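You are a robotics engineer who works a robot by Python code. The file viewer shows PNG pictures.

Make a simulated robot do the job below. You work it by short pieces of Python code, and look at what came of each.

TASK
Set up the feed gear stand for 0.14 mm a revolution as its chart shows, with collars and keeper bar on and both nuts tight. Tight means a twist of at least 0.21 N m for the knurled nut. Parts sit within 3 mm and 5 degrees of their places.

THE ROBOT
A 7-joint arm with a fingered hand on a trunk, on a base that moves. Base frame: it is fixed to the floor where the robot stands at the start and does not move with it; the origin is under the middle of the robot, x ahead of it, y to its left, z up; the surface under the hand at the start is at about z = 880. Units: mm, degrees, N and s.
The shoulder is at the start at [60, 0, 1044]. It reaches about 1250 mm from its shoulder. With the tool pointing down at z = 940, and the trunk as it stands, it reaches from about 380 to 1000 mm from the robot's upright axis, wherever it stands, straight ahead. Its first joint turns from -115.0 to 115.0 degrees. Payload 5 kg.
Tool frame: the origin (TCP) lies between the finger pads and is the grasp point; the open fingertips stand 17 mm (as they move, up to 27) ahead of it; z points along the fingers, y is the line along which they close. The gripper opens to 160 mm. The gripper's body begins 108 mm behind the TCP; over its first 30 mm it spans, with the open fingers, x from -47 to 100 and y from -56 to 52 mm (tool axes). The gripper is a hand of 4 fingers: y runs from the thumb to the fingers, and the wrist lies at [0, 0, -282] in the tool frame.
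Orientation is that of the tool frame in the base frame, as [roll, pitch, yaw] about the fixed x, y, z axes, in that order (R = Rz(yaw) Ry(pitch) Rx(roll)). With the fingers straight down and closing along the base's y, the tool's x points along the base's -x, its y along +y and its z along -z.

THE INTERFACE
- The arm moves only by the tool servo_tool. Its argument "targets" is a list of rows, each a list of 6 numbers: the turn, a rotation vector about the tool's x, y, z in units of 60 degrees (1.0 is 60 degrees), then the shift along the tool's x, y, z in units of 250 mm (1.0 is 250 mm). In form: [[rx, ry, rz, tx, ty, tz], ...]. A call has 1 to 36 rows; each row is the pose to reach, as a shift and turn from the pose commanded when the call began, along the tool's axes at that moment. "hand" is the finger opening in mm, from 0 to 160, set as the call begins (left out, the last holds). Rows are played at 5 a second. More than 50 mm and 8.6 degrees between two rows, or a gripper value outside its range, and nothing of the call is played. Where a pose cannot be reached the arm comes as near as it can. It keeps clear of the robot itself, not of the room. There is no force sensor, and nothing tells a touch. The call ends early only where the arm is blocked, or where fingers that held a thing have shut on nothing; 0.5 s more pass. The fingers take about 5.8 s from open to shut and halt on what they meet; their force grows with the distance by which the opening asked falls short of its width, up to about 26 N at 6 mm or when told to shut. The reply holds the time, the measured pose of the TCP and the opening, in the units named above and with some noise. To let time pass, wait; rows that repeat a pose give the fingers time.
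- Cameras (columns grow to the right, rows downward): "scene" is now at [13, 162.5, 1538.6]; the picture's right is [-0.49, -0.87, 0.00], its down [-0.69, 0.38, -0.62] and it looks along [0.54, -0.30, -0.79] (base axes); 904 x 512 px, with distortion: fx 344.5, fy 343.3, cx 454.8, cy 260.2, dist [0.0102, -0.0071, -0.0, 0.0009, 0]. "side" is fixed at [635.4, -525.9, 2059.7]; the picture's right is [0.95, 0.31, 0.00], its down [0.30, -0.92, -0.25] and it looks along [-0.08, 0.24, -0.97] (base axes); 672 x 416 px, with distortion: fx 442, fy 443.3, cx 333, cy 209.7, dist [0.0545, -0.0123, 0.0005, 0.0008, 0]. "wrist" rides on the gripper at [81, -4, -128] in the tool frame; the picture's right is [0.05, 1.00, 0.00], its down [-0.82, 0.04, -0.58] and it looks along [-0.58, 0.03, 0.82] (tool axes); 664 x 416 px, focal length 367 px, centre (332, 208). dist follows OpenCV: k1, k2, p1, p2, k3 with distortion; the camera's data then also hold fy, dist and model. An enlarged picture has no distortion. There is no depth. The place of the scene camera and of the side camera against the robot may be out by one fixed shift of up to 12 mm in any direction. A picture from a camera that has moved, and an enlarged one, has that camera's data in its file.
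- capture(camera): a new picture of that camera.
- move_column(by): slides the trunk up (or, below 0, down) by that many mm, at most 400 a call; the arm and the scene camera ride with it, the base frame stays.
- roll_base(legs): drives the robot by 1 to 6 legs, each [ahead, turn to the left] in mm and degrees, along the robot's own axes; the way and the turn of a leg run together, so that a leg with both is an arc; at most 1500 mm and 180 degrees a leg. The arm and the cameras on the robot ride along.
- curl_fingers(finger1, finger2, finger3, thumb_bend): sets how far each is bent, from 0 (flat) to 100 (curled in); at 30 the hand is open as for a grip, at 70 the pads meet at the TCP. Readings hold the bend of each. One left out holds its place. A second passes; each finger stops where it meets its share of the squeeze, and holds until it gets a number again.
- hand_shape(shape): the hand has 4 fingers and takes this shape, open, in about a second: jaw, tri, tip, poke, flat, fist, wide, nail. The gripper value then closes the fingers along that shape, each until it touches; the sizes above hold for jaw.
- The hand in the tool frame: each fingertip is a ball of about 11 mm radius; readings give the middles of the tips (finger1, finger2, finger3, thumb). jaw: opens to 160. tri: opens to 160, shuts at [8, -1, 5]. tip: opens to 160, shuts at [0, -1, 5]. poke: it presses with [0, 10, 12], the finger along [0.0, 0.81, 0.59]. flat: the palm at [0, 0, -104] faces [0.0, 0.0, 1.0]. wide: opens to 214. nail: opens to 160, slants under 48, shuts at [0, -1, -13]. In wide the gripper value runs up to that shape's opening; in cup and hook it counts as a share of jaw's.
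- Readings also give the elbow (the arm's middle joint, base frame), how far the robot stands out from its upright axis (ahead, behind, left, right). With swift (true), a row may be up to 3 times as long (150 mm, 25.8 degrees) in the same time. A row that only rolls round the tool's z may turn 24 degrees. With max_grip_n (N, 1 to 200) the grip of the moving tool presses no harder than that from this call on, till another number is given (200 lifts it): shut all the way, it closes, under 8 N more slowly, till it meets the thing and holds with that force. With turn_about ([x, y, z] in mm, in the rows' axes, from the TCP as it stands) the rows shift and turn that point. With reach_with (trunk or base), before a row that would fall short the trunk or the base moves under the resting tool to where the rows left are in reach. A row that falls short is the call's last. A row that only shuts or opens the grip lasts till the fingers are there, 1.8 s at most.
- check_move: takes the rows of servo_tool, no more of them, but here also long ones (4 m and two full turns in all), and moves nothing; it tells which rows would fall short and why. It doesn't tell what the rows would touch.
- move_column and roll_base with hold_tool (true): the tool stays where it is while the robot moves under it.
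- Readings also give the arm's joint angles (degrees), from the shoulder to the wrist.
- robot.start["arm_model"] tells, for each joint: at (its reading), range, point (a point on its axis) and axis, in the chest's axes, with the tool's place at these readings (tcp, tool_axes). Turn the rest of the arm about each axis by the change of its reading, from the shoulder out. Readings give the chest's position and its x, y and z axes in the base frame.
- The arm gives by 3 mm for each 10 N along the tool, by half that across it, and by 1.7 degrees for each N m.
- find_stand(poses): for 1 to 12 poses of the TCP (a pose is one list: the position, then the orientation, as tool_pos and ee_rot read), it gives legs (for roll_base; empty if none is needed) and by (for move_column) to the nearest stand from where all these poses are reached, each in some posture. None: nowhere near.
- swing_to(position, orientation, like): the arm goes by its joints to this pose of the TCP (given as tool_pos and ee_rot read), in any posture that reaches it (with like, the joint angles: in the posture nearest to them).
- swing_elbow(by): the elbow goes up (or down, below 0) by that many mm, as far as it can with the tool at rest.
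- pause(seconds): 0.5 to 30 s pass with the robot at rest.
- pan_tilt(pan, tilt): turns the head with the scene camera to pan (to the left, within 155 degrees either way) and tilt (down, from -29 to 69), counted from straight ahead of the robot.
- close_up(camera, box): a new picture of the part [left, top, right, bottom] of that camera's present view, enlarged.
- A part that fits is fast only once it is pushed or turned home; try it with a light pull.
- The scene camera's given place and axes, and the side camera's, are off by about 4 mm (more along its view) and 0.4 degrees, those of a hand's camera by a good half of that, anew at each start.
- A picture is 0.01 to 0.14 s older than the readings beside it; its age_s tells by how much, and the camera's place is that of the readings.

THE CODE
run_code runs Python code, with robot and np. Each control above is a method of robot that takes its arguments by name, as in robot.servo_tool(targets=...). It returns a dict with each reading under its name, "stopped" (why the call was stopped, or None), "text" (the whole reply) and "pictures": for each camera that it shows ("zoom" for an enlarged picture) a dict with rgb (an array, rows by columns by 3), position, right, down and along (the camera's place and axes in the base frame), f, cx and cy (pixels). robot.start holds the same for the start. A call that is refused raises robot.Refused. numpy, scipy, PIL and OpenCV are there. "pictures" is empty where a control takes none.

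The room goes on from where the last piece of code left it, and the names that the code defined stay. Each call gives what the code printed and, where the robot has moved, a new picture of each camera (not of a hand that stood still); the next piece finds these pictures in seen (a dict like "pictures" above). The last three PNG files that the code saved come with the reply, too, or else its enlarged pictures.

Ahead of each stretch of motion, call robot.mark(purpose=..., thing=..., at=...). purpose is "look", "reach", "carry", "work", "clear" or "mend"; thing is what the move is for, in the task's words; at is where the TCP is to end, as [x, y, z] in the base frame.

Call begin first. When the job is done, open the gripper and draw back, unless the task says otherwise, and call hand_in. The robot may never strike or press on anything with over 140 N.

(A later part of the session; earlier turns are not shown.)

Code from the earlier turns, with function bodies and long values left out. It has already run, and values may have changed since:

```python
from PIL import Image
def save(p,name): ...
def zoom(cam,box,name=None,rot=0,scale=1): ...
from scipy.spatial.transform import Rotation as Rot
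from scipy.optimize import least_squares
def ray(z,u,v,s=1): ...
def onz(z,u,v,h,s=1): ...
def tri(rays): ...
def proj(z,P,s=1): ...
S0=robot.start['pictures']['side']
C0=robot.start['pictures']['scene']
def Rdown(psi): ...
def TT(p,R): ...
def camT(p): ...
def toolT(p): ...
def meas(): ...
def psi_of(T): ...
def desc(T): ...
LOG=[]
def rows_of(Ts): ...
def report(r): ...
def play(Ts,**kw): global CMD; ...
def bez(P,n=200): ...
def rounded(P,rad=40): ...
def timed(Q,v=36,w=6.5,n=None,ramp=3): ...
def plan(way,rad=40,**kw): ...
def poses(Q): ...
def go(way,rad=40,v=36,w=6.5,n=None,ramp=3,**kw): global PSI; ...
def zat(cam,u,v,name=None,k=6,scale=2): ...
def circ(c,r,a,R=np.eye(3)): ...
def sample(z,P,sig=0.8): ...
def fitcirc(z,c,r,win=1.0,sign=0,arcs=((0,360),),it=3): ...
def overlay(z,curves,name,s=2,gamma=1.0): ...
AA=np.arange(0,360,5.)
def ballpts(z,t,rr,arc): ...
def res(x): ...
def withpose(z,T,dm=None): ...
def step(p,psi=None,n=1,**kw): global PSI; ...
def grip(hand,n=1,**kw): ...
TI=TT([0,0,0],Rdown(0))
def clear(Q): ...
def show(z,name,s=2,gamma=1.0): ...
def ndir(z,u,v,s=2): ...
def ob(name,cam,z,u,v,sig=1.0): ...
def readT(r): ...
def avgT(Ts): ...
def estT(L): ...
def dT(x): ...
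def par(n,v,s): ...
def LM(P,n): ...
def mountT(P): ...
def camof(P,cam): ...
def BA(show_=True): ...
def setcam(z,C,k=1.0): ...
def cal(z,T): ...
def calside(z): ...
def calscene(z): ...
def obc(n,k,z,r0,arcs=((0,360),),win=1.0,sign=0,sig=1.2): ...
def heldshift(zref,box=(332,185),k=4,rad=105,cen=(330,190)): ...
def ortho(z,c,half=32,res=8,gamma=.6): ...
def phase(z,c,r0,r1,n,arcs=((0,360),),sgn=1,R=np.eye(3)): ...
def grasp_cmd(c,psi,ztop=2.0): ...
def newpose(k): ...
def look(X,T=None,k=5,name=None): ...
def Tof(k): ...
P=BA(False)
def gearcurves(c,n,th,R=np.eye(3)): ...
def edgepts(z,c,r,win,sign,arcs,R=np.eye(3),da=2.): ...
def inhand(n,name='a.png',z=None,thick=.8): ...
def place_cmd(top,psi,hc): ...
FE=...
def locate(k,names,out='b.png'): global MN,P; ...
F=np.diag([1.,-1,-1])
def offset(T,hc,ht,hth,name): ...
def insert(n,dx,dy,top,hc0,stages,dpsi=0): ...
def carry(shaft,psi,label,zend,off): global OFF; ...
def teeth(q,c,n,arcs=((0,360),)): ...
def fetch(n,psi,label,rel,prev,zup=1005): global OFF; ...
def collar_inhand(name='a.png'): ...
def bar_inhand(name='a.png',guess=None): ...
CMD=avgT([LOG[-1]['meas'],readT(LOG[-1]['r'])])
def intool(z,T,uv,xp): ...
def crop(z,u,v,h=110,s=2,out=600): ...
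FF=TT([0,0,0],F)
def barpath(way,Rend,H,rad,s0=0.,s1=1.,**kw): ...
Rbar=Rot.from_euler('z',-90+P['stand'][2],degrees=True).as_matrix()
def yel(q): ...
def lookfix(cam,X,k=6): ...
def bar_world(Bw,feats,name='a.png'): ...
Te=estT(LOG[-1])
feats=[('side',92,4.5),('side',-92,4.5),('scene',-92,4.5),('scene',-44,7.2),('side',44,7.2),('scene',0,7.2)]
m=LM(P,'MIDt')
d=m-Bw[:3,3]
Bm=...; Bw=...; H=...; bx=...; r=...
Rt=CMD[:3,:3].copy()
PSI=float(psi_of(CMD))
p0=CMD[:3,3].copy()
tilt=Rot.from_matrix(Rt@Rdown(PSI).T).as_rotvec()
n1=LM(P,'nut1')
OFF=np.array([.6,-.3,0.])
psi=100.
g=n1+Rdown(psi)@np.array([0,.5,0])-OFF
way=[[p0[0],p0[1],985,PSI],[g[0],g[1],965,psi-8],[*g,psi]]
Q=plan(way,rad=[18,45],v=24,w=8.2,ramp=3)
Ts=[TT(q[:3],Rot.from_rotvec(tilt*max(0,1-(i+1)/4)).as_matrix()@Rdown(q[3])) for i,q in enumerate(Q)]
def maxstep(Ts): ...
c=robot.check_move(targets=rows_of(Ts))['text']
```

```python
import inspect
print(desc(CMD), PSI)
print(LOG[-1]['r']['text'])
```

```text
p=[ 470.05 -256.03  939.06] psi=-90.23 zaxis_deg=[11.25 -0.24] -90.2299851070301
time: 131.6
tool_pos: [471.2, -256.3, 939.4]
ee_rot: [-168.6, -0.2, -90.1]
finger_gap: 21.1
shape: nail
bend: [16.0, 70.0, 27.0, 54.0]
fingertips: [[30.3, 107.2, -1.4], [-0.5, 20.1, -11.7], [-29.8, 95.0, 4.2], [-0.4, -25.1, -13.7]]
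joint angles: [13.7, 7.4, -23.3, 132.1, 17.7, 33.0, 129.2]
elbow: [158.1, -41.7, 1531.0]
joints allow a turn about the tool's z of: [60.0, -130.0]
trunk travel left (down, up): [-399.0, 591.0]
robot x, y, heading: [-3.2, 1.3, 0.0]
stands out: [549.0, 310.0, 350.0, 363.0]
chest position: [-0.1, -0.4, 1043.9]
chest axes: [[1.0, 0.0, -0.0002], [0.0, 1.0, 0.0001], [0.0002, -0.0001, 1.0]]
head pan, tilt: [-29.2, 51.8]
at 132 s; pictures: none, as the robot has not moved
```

```python
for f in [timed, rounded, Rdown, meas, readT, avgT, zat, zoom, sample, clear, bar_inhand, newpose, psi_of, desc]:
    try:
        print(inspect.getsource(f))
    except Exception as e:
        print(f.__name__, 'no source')
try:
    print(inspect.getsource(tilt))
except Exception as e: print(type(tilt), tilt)
print(way); print(g)
print(FE)
for c in ['scene','side','wrist']:
    r=robot.capture(camera=c); z=r['pictures'][c]; Image.fromarray(z['rgb']).resize((z['rgb'].shape[1]*2,z['rgb'].shape[0]*2),Image.BICUBIC).save(c+'.png')
```

```text
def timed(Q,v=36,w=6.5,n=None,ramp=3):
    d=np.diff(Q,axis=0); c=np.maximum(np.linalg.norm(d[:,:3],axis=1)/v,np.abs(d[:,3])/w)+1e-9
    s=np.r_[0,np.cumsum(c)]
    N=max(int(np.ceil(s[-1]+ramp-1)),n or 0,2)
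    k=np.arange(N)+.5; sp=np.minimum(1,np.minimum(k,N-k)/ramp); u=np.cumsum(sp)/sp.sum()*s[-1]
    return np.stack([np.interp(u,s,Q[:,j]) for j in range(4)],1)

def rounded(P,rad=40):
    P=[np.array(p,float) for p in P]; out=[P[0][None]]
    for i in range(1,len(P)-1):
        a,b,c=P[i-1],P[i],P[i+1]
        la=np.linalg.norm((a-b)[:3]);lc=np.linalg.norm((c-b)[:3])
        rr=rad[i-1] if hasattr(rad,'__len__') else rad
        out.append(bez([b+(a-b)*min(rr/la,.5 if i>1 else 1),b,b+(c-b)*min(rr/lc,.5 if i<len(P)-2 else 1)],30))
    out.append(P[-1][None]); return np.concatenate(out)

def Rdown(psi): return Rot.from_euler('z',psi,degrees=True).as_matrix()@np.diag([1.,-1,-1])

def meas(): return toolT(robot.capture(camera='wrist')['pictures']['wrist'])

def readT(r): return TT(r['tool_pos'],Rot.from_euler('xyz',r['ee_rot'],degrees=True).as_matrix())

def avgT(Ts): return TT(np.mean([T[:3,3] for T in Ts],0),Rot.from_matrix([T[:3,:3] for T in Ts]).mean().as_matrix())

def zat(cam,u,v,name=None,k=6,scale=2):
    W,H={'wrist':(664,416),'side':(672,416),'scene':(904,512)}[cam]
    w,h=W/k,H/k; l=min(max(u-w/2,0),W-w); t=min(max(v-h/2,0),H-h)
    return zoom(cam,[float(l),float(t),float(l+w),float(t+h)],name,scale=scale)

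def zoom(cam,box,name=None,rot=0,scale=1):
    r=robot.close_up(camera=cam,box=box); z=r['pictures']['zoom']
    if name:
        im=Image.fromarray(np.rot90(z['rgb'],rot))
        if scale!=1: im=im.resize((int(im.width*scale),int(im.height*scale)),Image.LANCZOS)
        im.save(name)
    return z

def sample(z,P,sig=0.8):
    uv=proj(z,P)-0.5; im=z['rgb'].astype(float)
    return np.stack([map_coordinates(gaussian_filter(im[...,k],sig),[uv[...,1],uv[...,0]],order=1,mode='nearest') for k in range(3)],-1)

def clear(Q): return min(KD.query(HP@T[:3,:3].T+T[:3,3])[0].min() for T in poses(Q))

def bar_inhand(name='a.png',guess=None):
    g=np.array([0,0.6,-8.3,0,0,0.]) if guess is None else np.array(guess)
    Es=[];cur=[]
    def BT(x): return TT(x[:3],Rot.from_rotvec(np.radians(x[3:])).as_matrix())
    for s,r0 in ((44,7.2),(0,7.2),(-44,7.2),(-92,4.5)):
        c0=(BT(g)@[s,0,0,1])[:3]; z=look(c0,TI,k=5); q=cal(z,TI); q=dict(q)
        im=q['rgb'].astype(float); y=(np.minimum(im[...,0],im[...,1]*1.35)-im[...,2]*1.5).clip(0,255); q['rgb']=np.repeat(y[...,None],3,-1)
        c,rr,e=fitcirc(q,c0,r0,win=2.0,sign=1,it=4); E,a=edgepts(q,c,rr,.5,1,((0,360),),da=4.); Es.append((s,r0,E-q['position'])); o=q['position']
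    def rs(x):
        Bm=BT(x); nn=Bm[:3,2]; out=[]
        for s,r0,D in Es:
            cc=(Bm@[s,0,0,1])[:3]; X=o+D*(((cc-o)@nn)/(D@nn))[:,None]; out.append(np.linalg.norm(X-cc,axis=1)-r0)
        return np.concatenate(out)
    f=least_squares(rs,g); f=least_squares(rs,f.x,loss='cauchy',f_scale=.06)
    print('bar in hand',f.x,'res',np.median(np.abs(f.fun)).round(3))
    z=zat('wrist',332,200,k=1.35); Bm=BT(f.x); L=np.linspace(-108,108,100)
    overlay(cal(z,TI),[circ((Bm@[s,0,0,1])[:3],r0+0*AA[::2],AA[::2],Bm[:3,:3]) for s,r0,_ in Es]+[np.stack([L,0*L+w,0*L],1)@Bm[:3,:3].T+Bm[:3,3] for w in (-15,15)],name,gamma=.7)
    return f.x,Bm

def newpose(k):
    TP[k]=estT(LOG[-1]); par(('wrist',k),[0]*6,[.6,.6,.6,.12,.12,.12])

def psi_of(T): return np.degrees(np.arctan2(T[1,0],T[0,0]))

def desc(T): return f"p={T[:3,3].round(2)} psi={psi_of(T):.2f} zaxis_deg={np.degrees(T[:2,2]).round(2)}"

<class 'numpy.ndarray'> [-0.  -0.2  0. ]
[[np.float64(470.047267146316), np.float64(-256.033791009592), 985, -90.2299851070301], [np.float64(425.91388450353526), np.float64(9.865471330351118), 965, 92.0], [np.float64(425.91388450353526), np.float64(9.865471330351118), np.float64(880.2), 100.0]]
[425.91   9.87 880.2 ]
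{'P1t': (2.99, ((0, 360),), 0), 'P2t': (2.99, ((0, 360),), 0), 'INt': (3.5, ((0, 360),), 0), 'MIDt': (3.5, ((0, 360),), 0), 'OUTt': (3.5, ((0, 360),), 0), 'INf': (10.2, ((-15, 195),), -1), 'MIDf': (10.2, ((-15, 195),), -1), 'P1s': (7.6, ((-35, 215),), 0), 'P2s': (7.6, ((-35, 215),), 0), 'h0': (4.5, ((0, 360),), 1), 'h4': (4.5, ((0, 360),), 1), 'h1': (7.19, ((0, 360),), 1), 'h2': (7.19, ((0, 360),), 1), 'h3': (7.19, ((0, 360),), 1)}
at 132 s; pictures: scene.png, side.png, wrist.png
```

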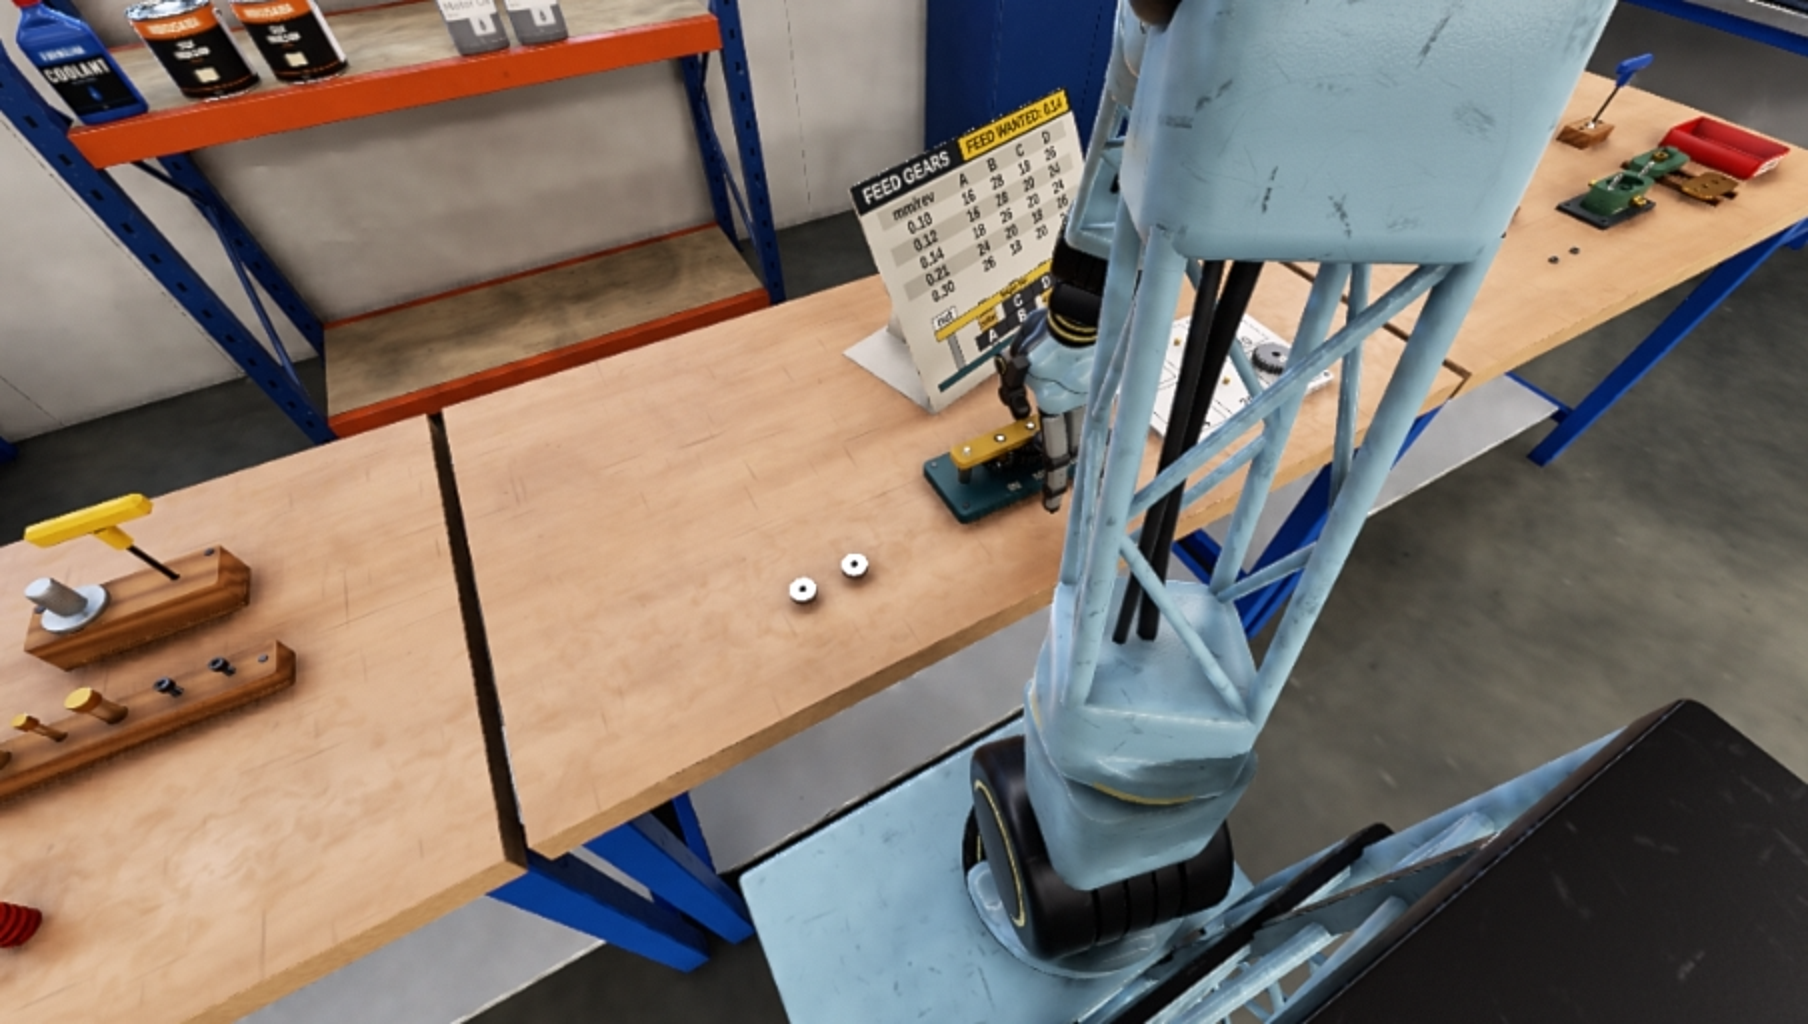

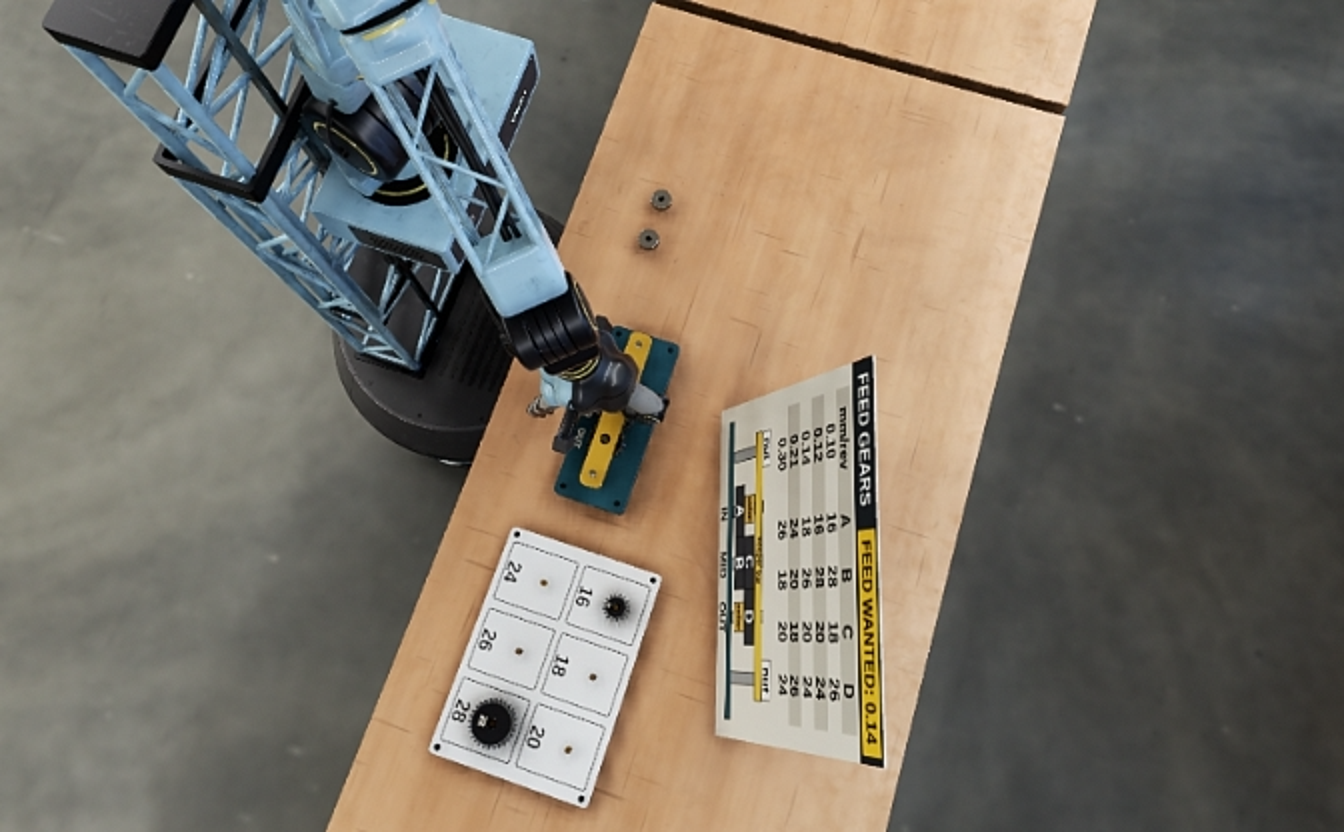

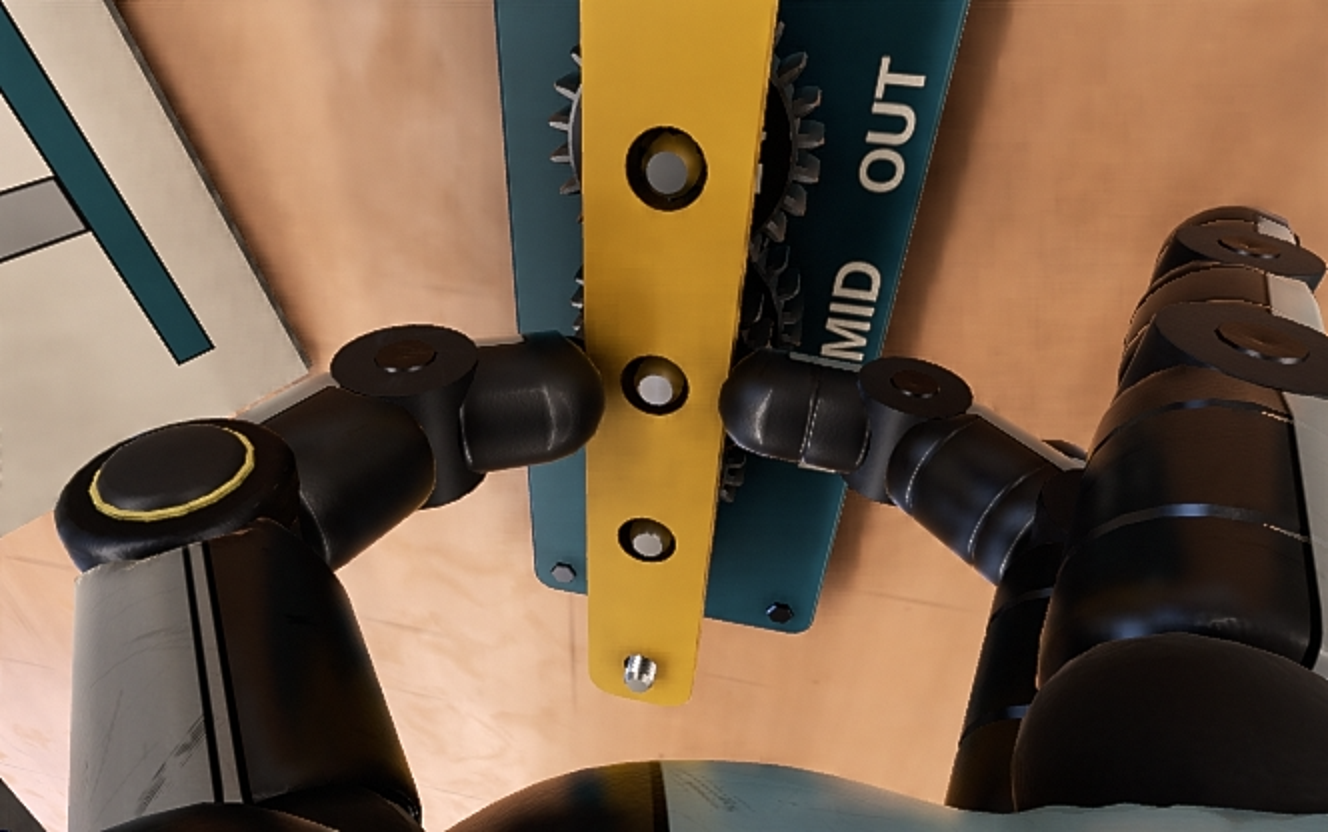

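```python
print(robot.start['arm_model'])
for L in LOG:
    r=L['r']; k=[x for x in r if 'allow' in x]
    print(r.get('time'), r.get('joint angles'), [r[x] for x in k], round(psi_of(L['cmd']),1), L['cmd'][:3,3].round(0), r.get('shape'), r.get('finger_gap'))
```

```text
{'at': [13.2, 20.31, 13.98, 76.53, -4.86, 83.74, -89.52], 'range': [[-112.0, 112.0], [-18.0, 155.0], [-147.0, 147.0], [2.0, 147.0], [-164.0, 164.0], [-115.0, 115.0], [-172.0, 172.0]], 'point': [[59.9, 0.0, -99.9], [59.9, 0.0, 0.1], [110.5, -11.9, 140.5], [269.3, -38.4, 453.7], [420.6, -40.8, 480.4], [732.0, -38.3, 446.2], [732.0, -38.3, 376.2]], 'axis': [[0.0001, 0.0, -1.0], [0.2283, 0.9736, 0.0001], [0.3379, -0.0793, 0.9378], [0.001, 0.9965, 0.0839], [0.994, 0.0082, -0.109], [-0.0083, 1.0, -0.0004], [0.0001, -0.0004, -1.0]], 'slides': [False, False, False, False, False, False, False], 'tcp': [732.0, -38.4, 164.5], 'tool_axes': [[-1.0, 0.0, -0.0001], [0.0, 1.0, -0.0004], [0.0001, -0.0004, -1.0]]}
0.9 [13.2, 20.3, 14.0, 76.5, -4.9, 83.7, -89.5] [] 180.0 [ 732.  -37. 1209.] tip 160.0
5.0 [-6.3, 43.7, 6.3, 65.5, -4.8, 71.0, -32.6] [[190.0, -160.0]] 135.0 [873. 139. 985.] tip 43.7
6.6 [-6.6, 47.3, 6.1, 69.8, -5.3, 63.1, -31.9] [[170.0, -160.0]] 135.0 [873. 143. 899.] tip 30.4
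7.1 [-6.6, 47.5, 6.1, 69.6, -5.3, 63.1, -31.9] [[170.0, -160.0]] 135.0 [874. 142. 896.] tip 31.3
8.6 [-6.6, 47.6, 6.0, 69.4, -5.4, 63.4, -31.9] [[170.0, -160.0]] 135.0 [874. 142. 896.] tip 20.9
9.9 [-6.4, 46.5, 6.2, 69.0, -5.2, 64.7, -32.1] [[180.0, -160.0]] 135.0 [874. 142. 918.] tip 20.4
14.5 [20.6, 8.4, -16.9, 117.4, 2.8, 54.7, -39.3] [[230.0, -80.0]] 90.0 [ 473. -302. 1018.] tip 20.4
15.9 [21.1, 11.7, -16.6, 120.7, 4.1, 48.3, -40.4] [[240.0, -50.0]] 90.0 [ 472. -300.  968.] tip 20.4
17.0 [21.3, 12.7, -16.4, 121.5, 4.6, 46.4, -40.8] [[250.0, -40.0]] 90.0 [ 472. -300.  954.] tip 20.4
18.4 [21.9, 15.3, -16.0, 123.0, 5.8, 42.5, -41.9] [[270.0, -30.0]] 90.0 [ 472. -300.  922.] tip 19.9
19.9 [21.9, 15.3, -16.0, 123.0, 5.8, 42.4, -41.9] [[270.0, -30.0]] 90.0 [ 472. -300.  922.] tip 30.8
23.8 [27.4, 41.2, -31.7, 86.6, 23.8, 59.1, -72.8] [[270.0, 0.0]] 97.8 [ 555. -552.  910.] tip 50.3
25.5 [27.2, 41.2, -31.8, 86.7, 23.5, 59.2, -72.6] [[270.0, 0.0]] 97.8 [ 555. -551.  909.] tip 35.9
29.9 [-6.2, 7.7, -35.6, 127.1, 6.2, 46.8, -33.1] [[150.0, -140.0]] 89.7 [ 471. -211.  970.] tip 34.9
31.3 [-5.3, 9.4, -35.3, 127.9, 7.8, 44.6, -34.8] [[130.0, -140.0]] 89.7 [ 471. -212.  953.] tip 34.7
32.6 [-3.7, 12.4, -34.2, 129.2, 10.7, 41.0, -37.6] [[120.0, -140.0]] 89.7 [ 471. -212.  923.] tip 34.6
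33.2 [-3.7, 12.5, -34.1, 129.4, 10.8, 40.7, -37.7] [[120.0, -140.0]] 89.7 [ 471. -212.  921.] tip 38.0
38.3 [26.9, 40.8, -43.2, 93.6, 31.9, 58.4, -87.1] [[280.0, 0.0]] 96.9 [ 452. -585.  909.] tip 63.8
39.8 [26.8, 40.9, -43.2, 93.6, 31.8, 58.4, -87.0] [[280.0, 0.0]] 96.9 [ 452. -585.  909.] tip 50.4
44.1 [-14.3, 13.0, -51.2, 124.0, 13.5, 48.7, -52.0] [[60.0, -130.0]] 97.1 [ 472. -256.  970.] tip 49.8
46.4 [-11.4, 17.8, -49.2, 126.4, 19.6, 43.5, -57.8] [[90.0, -130.0]] 97.1 [ 471. -256.  923.] tip 49.8
47.9 [-11.3, 17.9, -49.2, 126.5, 19.7, 43.4, -57.9] [[90.0, -130.0]] 97.1 [ 471. -256.  923.] tip 63.7
52.2 [11.9, 42.6, -55.7, 99.9, 40.2, 60.0, -18.8] [[210.0, -100.0]] 26.4 [ 485. -514.  909.] tip 51.5
52.9 [10.7, 43.9, -58.0, 100.0, 42.4, 60.7, -11.3] [[200.0, -110.0]] 17.3 [ 486. -514.  909.] tip 53.0
54.4 [10.9, 44.0, -57.9, 99.8, 42.3, 61.1, -11.2] [[200.0, -110.0]] 17.3 [ 486. -514.  909.] tip 38.8
58.1 [-23.7, 16.8, -63.3, 123.8, 20.0, 50.1, -24.7] [[10.0, -160.0]] 63.0 [ 472. -256.  971.] tip 38.2
60.2 [-20.1, 19.4, -59.9, 125.7, 23.5, 46.7, -28.3] [[30.0, -160.0]] 63.6 [ 471. -256.  938.] tip 37.9
61.7 [-20.2, 19.3, -60.0, 125.7, 23.5, 46.7, -28.3] [[30.0, -160.0]] 63.6 [ 471. -256.  938.] tip 51.5
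66.4 [27.0, 53.2, -49.1, 74.5, 40.4, 69.5, -68.9] [[250.0, 0.0]] 81.1 [ 538. -647.  909.] tip 59.2
67.9 [27.1, 53.5, -49.1, 74.0, 40.2, 69.9, -68.7] [[250.0, 0.0]] 81.1 [ 538. -648.  909.] tip 46.7
72.4 [-20.5, 22.9, -67.5, 120.7, 26.7, 53.3, -47.2] [[50.0, -140.0]] 74.8 [ 472. -300.  971.] tip 46.6
74.5 [-17.1, 25.2, -63.7, 122.3, 30.0, 50.0, -49.3] [[260.0, -140.0]] 74.7 [ 472. -299.  938.] tip 46.6
76.0 [-17.0, 25.2, -63.6, 122.4, 30.1, 49.9, -49.3] [[260.0, -140.0]] 74.7 [ 472. -299.  938.] tip 59.8
82.3 [-27.0, 38.5, -0.6, 86.3, 0.3, 55.0, 6.5] [[0.0, -220.0]] 110.0 [729. 337. 898.] tip 59.8
83.0 [-27.1, 38.7, -0.6, 85.9, 0.3, 55.2, 6.6] [[0.0, -220.0]] 110.0 [730. 338. 898.] tip 49.1
84.2 [-27.1, 38.7, -0.6, 85.9, 0.3, 55.3, 6.6] [[0.0, -220.0]] 110.0 [730. 338. 898.] tip 24.3
85.1 [-27.1, 38.7, -0.6, 85.9, 0.3, 55.2, 6.6] [[0.0, -220.0]] 110.0 [730. 338. 898.] tip 22.3
90.3 [6.2, 7.0, -22.2, 126.6, 3.6, 47.2, -31.0] [[210.0, -140.0]] 90.0 [ 472. -212.  970.] tip 22.3
91.0 [6.5, 7.5, -22.2, 127.1, 3.9, 46.2, -31.5] [[210.0, -140.0]] 90.0 [ 471. -212.  963.] tip 22.3
92.8 [7.0, 9.6, -21.9, 128.7, 5.3, 42.7, -32.8] [[210.0, -140.0]] 90.0 [ 471. -211.  937.] tip 22.2
93.7 [7.0, 9.6, -21.9, 128.7, 5.3, 42.6, -32.8] [] 90.0 [ 471. -211.  937.] jaw 159.2
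99.4 [10.8, -0.8, -14.7, 144.6, -0.2, 35.9, 151.5] [[20.0, -320.0]] -87.1 [ 371. -147.  916.] jaw 36.1
100.6 [10.9, 1.6, -14.7, 145.4, 0.8, 33.0, 151.1] [[20.0, -320.0]] -87.2 [ 372. -147.  897.] jaw 36.6
102.1 [10.9, 1.5, -14.7, 145.5, 1.0, 32.8, 150.9] [[20.0, -320.0]] -87.2 [ 372. -147.  897.] jaw 27.2
103.7 [10.8, 0.2, -14.7, 144.9, 0.2, 34.8, 151.6] [[20.0, -320.0]] -87.3 [ 372. -148.  908.] jaw 13.3
105.7 [8.3, 0.2, -12.0, 146.7, 0.2, 32.9, 156.9] [[10.0, -320.0]] -87.2 [ 373. -116.  899.] jaw 37.9
107.2 [8.3, 0.1, -12.0, 146.7, 0.2, 33.0, 156.9] [[10.0, -320.0]] -87.2 [ 373. -116.  899.] jaw 23.9
108.8 [4.5, 0.6, -8.4, 146.1, -0.2, 33.1, 166.8] [[0.0, -340.0]] -90.0 [389. -76. 899.] jaw 24.0
110.2 [4.5, 0.7, -8.4, 146.1, -0.1, 33.0, 167.2] [[0.0, -340.0]] -90.0 [389. -76. 899.] jaw 38.8
111.6 [7.0, -0.3, -11.0, 144.3, -0.3, 35.9, 162.4] [[10.0, -330.0]] -90.0 [ 389. -108.  916.] jaw 37.8
112.5 [7.0, -0.3, -10.9, 144.3, -0.4, 35.9, 162.5] [] -90.0 [ 389. -108.  916.] nail 160.0
119.3 [7.2, 0.6, -11.1, 144.8, -0.1, 34.4, 161.3] [[10.0, -330.0]] -89.3 [ 389. -109.  906.] nail 40.3
120.7 [7.4, 4.3, -11.1, 145.8, 1.3, 29.8, 159.4] [[10.0, -260.0]] -89.2 [ 390. -109.  879.] nail 40.3
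121.0 [7.3, 4.4, -11.1, 145.9, 1.4, 29.6, 159.6] [[10.0, -240.0]] -89.2 [ 390. -108.  877.] nail 40.5
122.5 [7.3, 4.5, -11.1, 145.9, 1.4, 29.4, 159.5] [[10.0, -240.0]] -89.2 [ 390. -108.  877.] nail 26.3
123.8 [7.1, 2.5, -11.1, 145.4, 0.6, 31.9, 160.4] [[10.0, -330.0]] -89.2 [ 390. -108.  891.] nail 21.8
128.7 [13.8, 4.5, -23.6, 132.3, 17.7, 33.8, 128.9] [[40.0, -200.0]] -89.9 [ 470. -255.  961.] nail 21.1
129.6 [13.2, 5.8, -23.5, 131.4, 15.8, 35.1, 130.9] [[40.0, -170.0]] -89.8 [ 471. -255.  956.] nail 21.1
131.6 [13.7, 7.4, -23.3, 132.1, 17.7, 33.0, 129.2] [[60.0, -130.0]] -90.2 [ 470. -256.  939.] nail 21.1
at 132 s; pictures: none, as the robot has not moved
```

```python
def rows_of(Ts):
    Ci=np.linalg.inv(CMD); out=[]; prev=np.zeros(3)
    for T in Ts:
        D=Ci@T; v=np.degrees(Rot.from_matrix(D[:3,:3]).as_rotvec()); n=np.linalg.norm(v)
        if n>1e-6:
            v=min([v/n*(n+360*k) for k in (-2,-1,0,1)],key=lambda c:np.linalg.norm(c-prev))
        prev=v; out.append([float(x) for x in list(v/60)+list(D[:3,3]/250)])
    return out
tilt=Rot.from_matrix(CMD[:3,:3]@Rdown(PSI).T).as_rotvec()
g=np.array([425.9,9.85,880.2])
way=[[CMD[0,3],CMD[1,3],990,PSI],[g[0],g[1],965,92.],[g[0],g[1],g[2],100.]]
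Q=plan(way,rad=[22,45],v=25,w=8.0,ramp=3)
fr=[1,.9,.55,.2]+[0]*len(Q)
Ts=[TT(q[:3],Rot.from_rotvec(tilt*fr[i]).as_matrix()@Rdown(q[3])) for i,q in enumerate(Q)]
print(len(Q),maxstep(Ts),clear(Q)); print(Q.round(1))
c=robot.check_move(targets=rows_of(Ts)); print(c['text'])
```

```text
29 8.966769681433362 64.07877353760891
[[ 470.  -256.   943.3  -90.2]
 [ 470.  -256.   956.2  -90.2]
 [ 469.8 -254.7  977.4  -89.3]
 [ 467.9 -243.   987.7  -81.3]
 [ 465.9 -231.   987.6  -73.1]
 [ 463.9 -219.   986.5  -64.8]
 [ 461.9 -207.   985.4  -56.6]
 [ 459.9 -195.   984.3  -48.4]
 [ 457.9 -183.   983.1  -40.2]
 [ 455.9 -171.1  982.   -32. ]
 [ 453.9 -159.1  980.9  -23.8]
 [ 452.  -147.1  979.8  -15.6]
 [ 450.  -135.1  978.6   -7.4]
 [ 448.  -123.1  977.5    0.9]
 [ 446.  -111.1  976.4    9.1]
 [ 444.   -99.2  975.3   17.3]
 [ 442.   -87.2  974.1   25.5]
 [ 440.   -75.2  973.    33.7]
 [ 438.   -63.2  971.9   41.9]
 [ 436.   -51.2  970.7   50.1]
 [ 434.1  -39.3  969.6   58.3]
 [ 432.1  -27.3  968.2   66.6]
 [ 430.1  -15.6  964.8   74.8]
 [ 428.3   -4.5  958.    83. ]
 [ 426.6    5.7  943.7   91.2]
 [ 425.9    9.8  918.7   96.4]
 [ 425.9    9.8  897.3   98.4]
 [ 425.9    9.8  884.5   99.6]
 [ 425.9    9.8  880.2  100. ]]
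every row is in reach
fingertips at the last pose, as now bent (base frame): [[526.0, 58.0, 882.0], [447.0, 13.0, 892.0], [525.0, -3.0, 877.0], [401.0, 5.0, 893.0]]
at 132 s; pictures: scene, wrist, side
```

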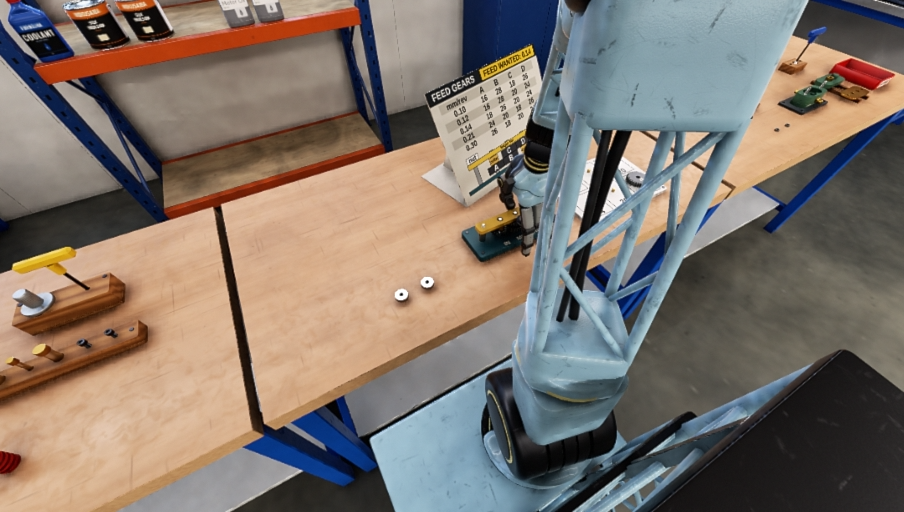

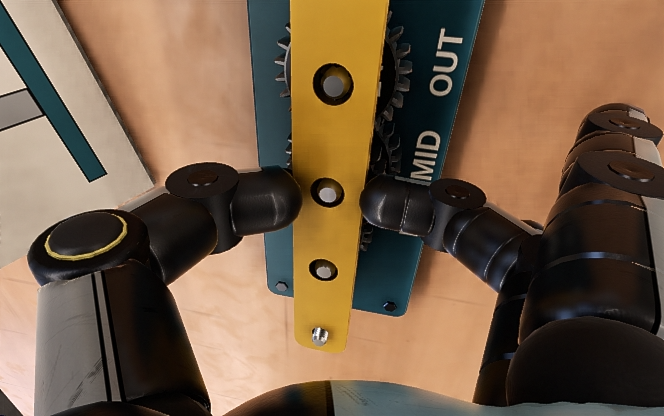

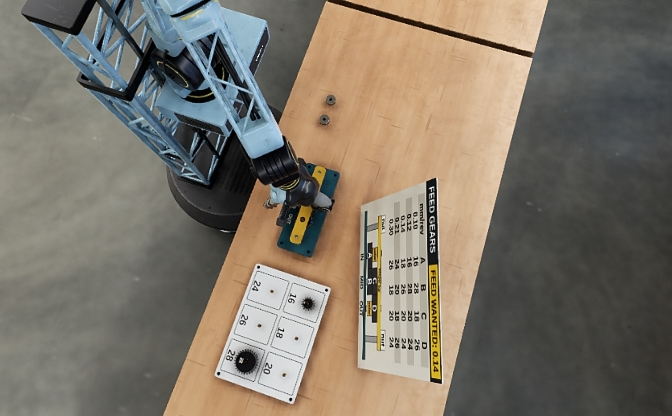

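```python
g=np.array([425.9,9.85,899.8])
way=[[CMD[0,3],CMD[1,3],1000,PSI],[g[0],g[1],975,92.],[g[0],g[1],g[2],100.]]
Q=plan(way,rad=[18,45],v=24,w=8.0,ramp=3)
fr=[.9,.65,.3,.05]+[0]*len(Q)
Ts=[TT(q[:3],Rot.from_rotvec(tilt*fr[i]).as_matrix()@Rdown(q[3])) for i,q in enumerate(Q)]
print(len(Q),maxstep(Ts),clear(Q)); print(Q[:6].round(1),Q[-6:].round(1))
c=robot.check_move(targets=rows_of(Ts)); print(c['text'])
assert 'every row is in reach' in c['text'] and maxstep(Ts)<8.55
robot.mark(purpose='clear',thing='keeper bar',at=[float(x) for x in CMD[:3,3]])
r=robot.hand_shape(shape='tip'); report(r)
assert not r['stopped']
```

```text
30 8.026758352228693 63.950908635653924
[[ 470.  -256.   943.1  -90.2]
 [ 470.  -256.   955.1  -90.2]
 [ 470.  -256.   975.1  -90.2]
 [ 469.2 -250.7  995.9  -86.6]
 [ 467.2 -239.   998.4  -78.5]
 [ 465.3 -227.3  997.3  -70.5]] [[428.6  -6.4 969.5  81.6]
 [426.9   3.6 958.   89.6]
 [425.9   9.6 935.8  96. ]
 [425.9   9.8 915.8  98.3]
 [425.9   9.8 903.8  99.6]
 [425.9   9.8 899.8 100. ]]
every row is in reach
fingertips at the last pose, as now bent (base frame): [[526.0, 58.0, 901.0], [447.0, 13.0, 912.0], [525.0, -3.0, 896.0], [401.0, 5.0, 913.0]]
t 132.5 stopped None gap 159.9 tips [[30.5, 122.5, -12.3], [0.4, 86.5, 9.4], [-29.8, 122.9, -12.6], [-1.2, -89.1, 6.3]] bend [3.0, 32.0, 3.0, 32.0]
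 read [471.4, -255.8, 939.2] [-168.7, -0.1, -90.1] q [13.7, 7.5, -23.3, 132.0, 17.7, 33.1, 129.3] chest [0.6, 0.3, 1043.7]
 cmd  p=[ 470.05 -256.03  939.06] psi=-90.23 zaxis_deg=[11.25 -0.24]
 meas p=[ 473.   -256.35  937.91] psi=-90.07 zaxis_deg=[11.2  -0.07]  d [ 2.95 -0.32 -1.15]
at 132 s; pictures: scene, wrist, side
```

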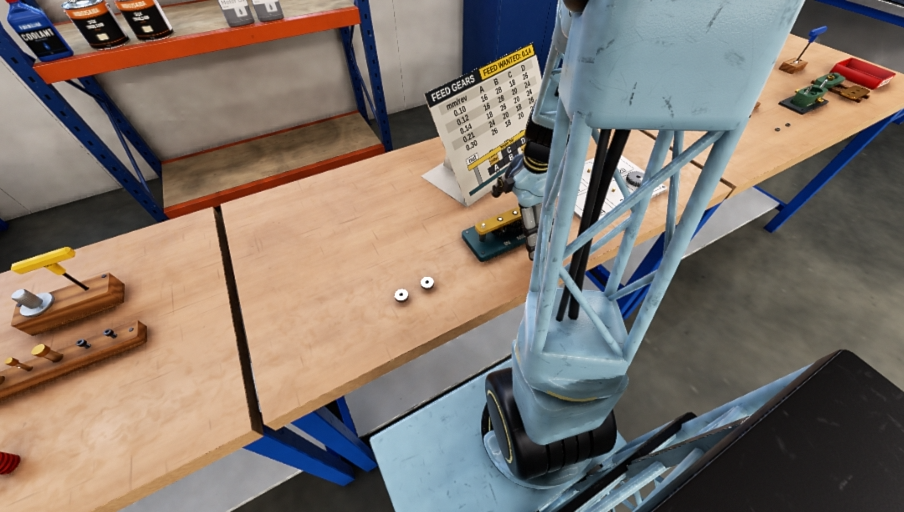

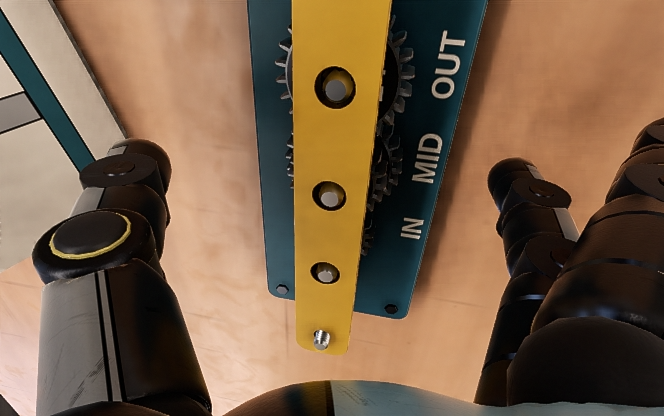

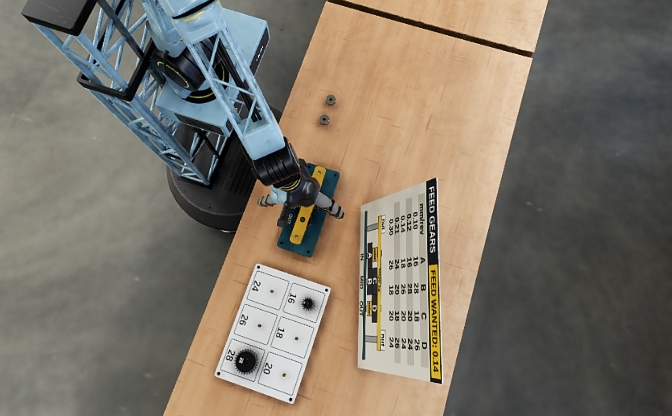

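```python
robot.mark(purpose='reach',thing='knurled nut',at=[float(x) for x in g])
r=play(Ts,hand=40); PSI=float(Q[-1,3])
z=look([0,0,-4.8],TI,k=4); q=cal(z,TI)
T=estT(LOG[-1]); c0=F@(np.linalg.inv(T)@np.r_[LM(P,'nut1'),1])[:3]; print(c0)
overlay(q,[circ(c0,14.55+0*AA,AA),circ(c0,4.9+0*AA,AA)],'a.png',gamma=.7)
```

```text
t 139.0 stopped None gap 40.7 tips [[30.4, 124.8, -14.8], [0.6, 29.3, 6.3], [-30.1, 123.5, -14.8], [0.6, -33.6, 3.5]] bend [1.0, 60.0, 2.0, 60.0]
 read [425.9, 9.3, 900.8] [-179.9, -0.1, 100.0] q [-8.4, 3.4, -7.1, 142.6, 1.0, 34.2, -9.5] chest [0.3, 0.4, 1044.2]
 cmd  p=[425.9    9.85 899.8 ] psi=100.00 zaxis_deg=[0. 0.]
 meas p=[425.45  10.05 901.49] psi=100.01 zaxis_deg=[-0.03  0.14]  d [-0.45  0.2   1.69]
[-0.31 -0.23 -5.73]
at 139 s; pictures: scene, wrist, side, a.png
```

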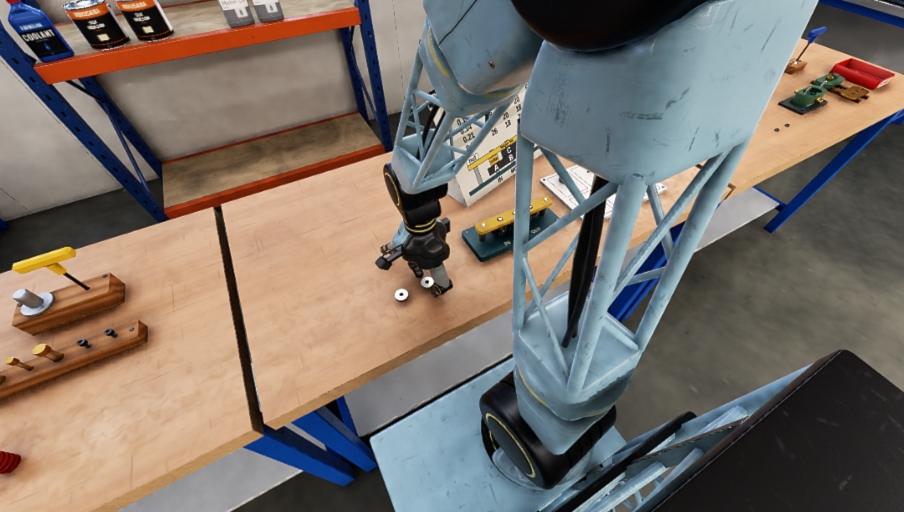

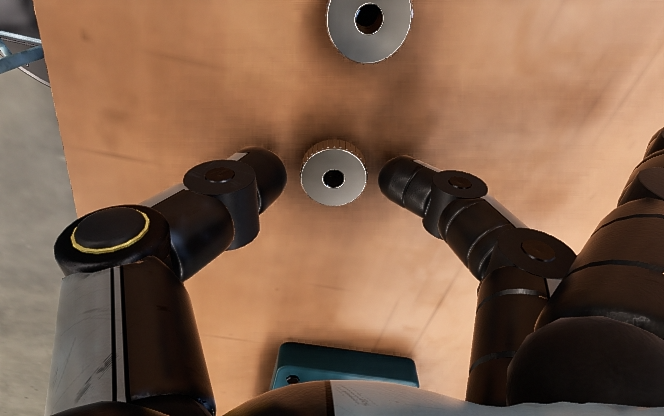

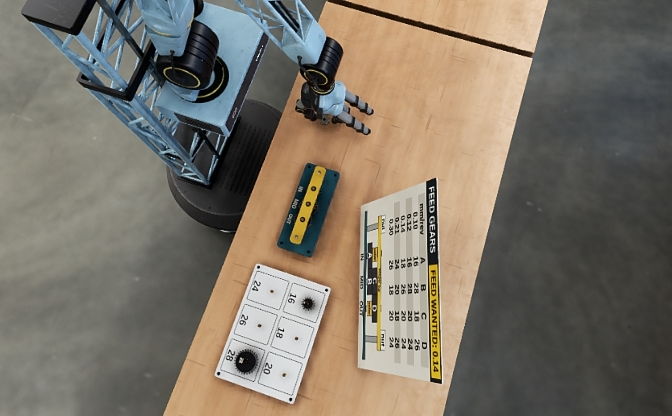

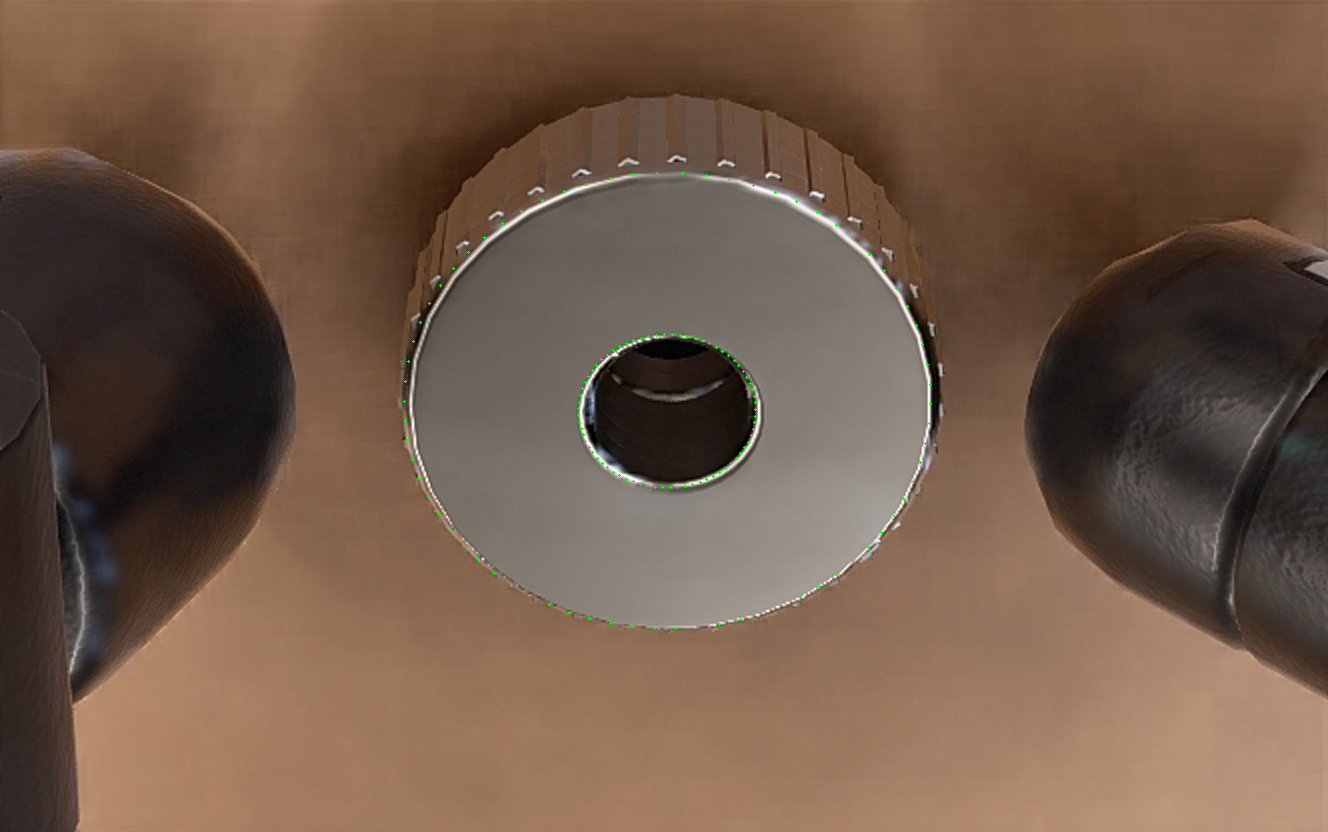

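```python
def face_edge(q,c,Rm,r_in,r_out,da=3.):
    a=np.arange(0,360,da); rr=np.linspace(r_in,r_out,141)
    Pp=circ(c,rr[None,:]+0*a[:,None],a[:,None]+0*rr[None,:],Rm); S=sample(q,Pp,0.7)
    gm=np.linalg.norm(np.gradient(S,axis=1),axis=-1)/abs(rr[1]-rr[0])
    E=[];A=[]
    for i in range(len(a)):
        th=max(0.3*gm[i].max(),60); j=np.argmax(gm[i]>th)
        if gm[i,j]<=th or j==0: continue
        while j+1<len(rr) and gm[i,j:j+4].max()>gm[i,j]: j+=1
        E.append(Pp[i,j]);A.append(a[i])
    return np.array(E),np.array(A)
NR=[14.3,5.1]
def nut_fit(q,c0,free_r=False,tiltfree=True,name='a.png'):
    x=np.r_[c0,0,0]; o=np.array(q['position']); rad=list(NR)
    RM=lambda x:Rot.from_rotvec(np.radians([x[3],x[4],0])).as_matrix()
    for w in (2.2,1.0,.7):
        Es=[face_edge(q,x[:3],RM(x),rad[0]-w,rad[0]+w)[0]-o,face_edge(q,x[:3],RM(x),rad[1]+w,rad[1]-w)[0]-o]
        def un(y):
            if free_r: return np.r_[y[0],y[1],c0[2],y[3],y[4]],[y[2],y[5]]
            return np.r_[y[:3],y[3:5]*tiltfree],[NR[0],y[5]]
        def rs(y):
            xx,rr=un(y); n=RM(xx)[:,2]
            return np.concatenate([np.linalg.norm(o+D*(((xx[:3]-o)@n)/(D@n))[:,None]-xx[:3],axis=1)-r0 for D,r0 in zip(Es,rr)]+[y[3:5]*1e-3])
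        y0=np.r_[x,rad[1]]
        if free_r: y0[2]=rad[0]
        f=least_squares(rs,y0,loss='soft_l1',f_scale=.1); f=least_squares(rs,f.x,loss='cauchy',f_scale=.05); x,rad=un(f.x)
    if name: overlay(q,[Es[0]+o,Es[1]+o],name,gamma=.8)
    return x,np.array(rad),np.median(np.abs(f.fun))
def nut_inhand(c0=(0,.6,-4.5),n=3,**kw):
    out=[]
    for i in range(n):
        q=cal(look([0,0,-4.8],TI,k=4),TI); x,rad,e=nut_fit(q,np.array(c0,float),**kw); out.append(np.r_[x,rad,e])
    out=np.array(out); print('nut in hand',out.mean(0).round(3),'sd',out.std(0).round(3)); return out.mean(0)[:5],q
x,q=nut_inhand(c0,free_r=True)
print(np.mean([meas()[:3,3] for i in range(6)],0))
```

```text
nut in hand [-0.39 -0.37 -5.73 -0.31  0.88 14.22  4.97  0.06] sd [0.   0.   0.   0.04 0.03 0.   0.   0.  ]
[425.45  10.05 901.49]
at 139 s; pictures: a.png
```

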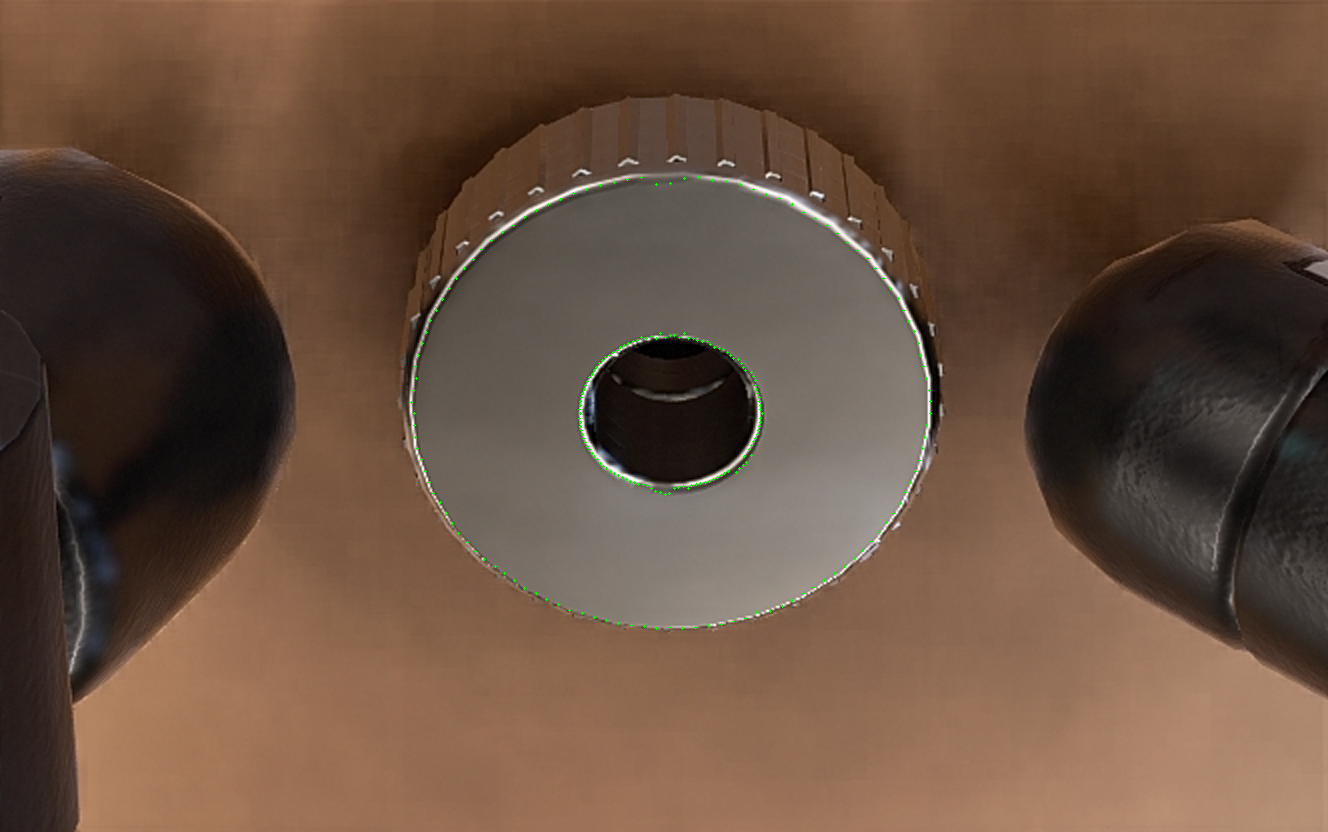

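```python
NR=[14.22,4.97]
p=CMD[:3,3]+[0,-.2,-1.6]
r=step(p,n=1,hand=0,max_grip_n=10)
if r['finger_gap']>30.5: r=grip(0)
x,q=nut_inhand((0,0,-4.2))
```

```text
t 139.7 stopped None gap 28.1 tips [[30.4, 124.8, -14.8], [0.0, 23.9, 5.5], [-30.1, 123.5, -14.8], [-0.4, -26.7, 3.8]] bend [1.0, 63.0, 2.0, 63.0]
 read [426.3, 9.9, 898.7] [-179.9, -0.1, 99.9] q [-8.4, 3.6, -7.1, 142.7, 1.0, 33.8, -9.5] chest [0.4, 0.4, 1044.2]
 cmd  p=[425.9    9.65 898.2 ] psi=100.00 zaxis_deg=[0. 0.]
 meas p=[425.48  10.03 898.89] psi=100.01 zaxis_deg=[-0.07  0.14]  d [-0.42  0.38  0.69]
nut in hand [-0.7  -0.33 -3.81 -0.56  1.03 14.22  4.99  0.06] sd [0.01 0.   0.02 0.02 0.03 0.   0.   0.  ]
at 140 s; pictures: scene, wrist, side, a.png
```

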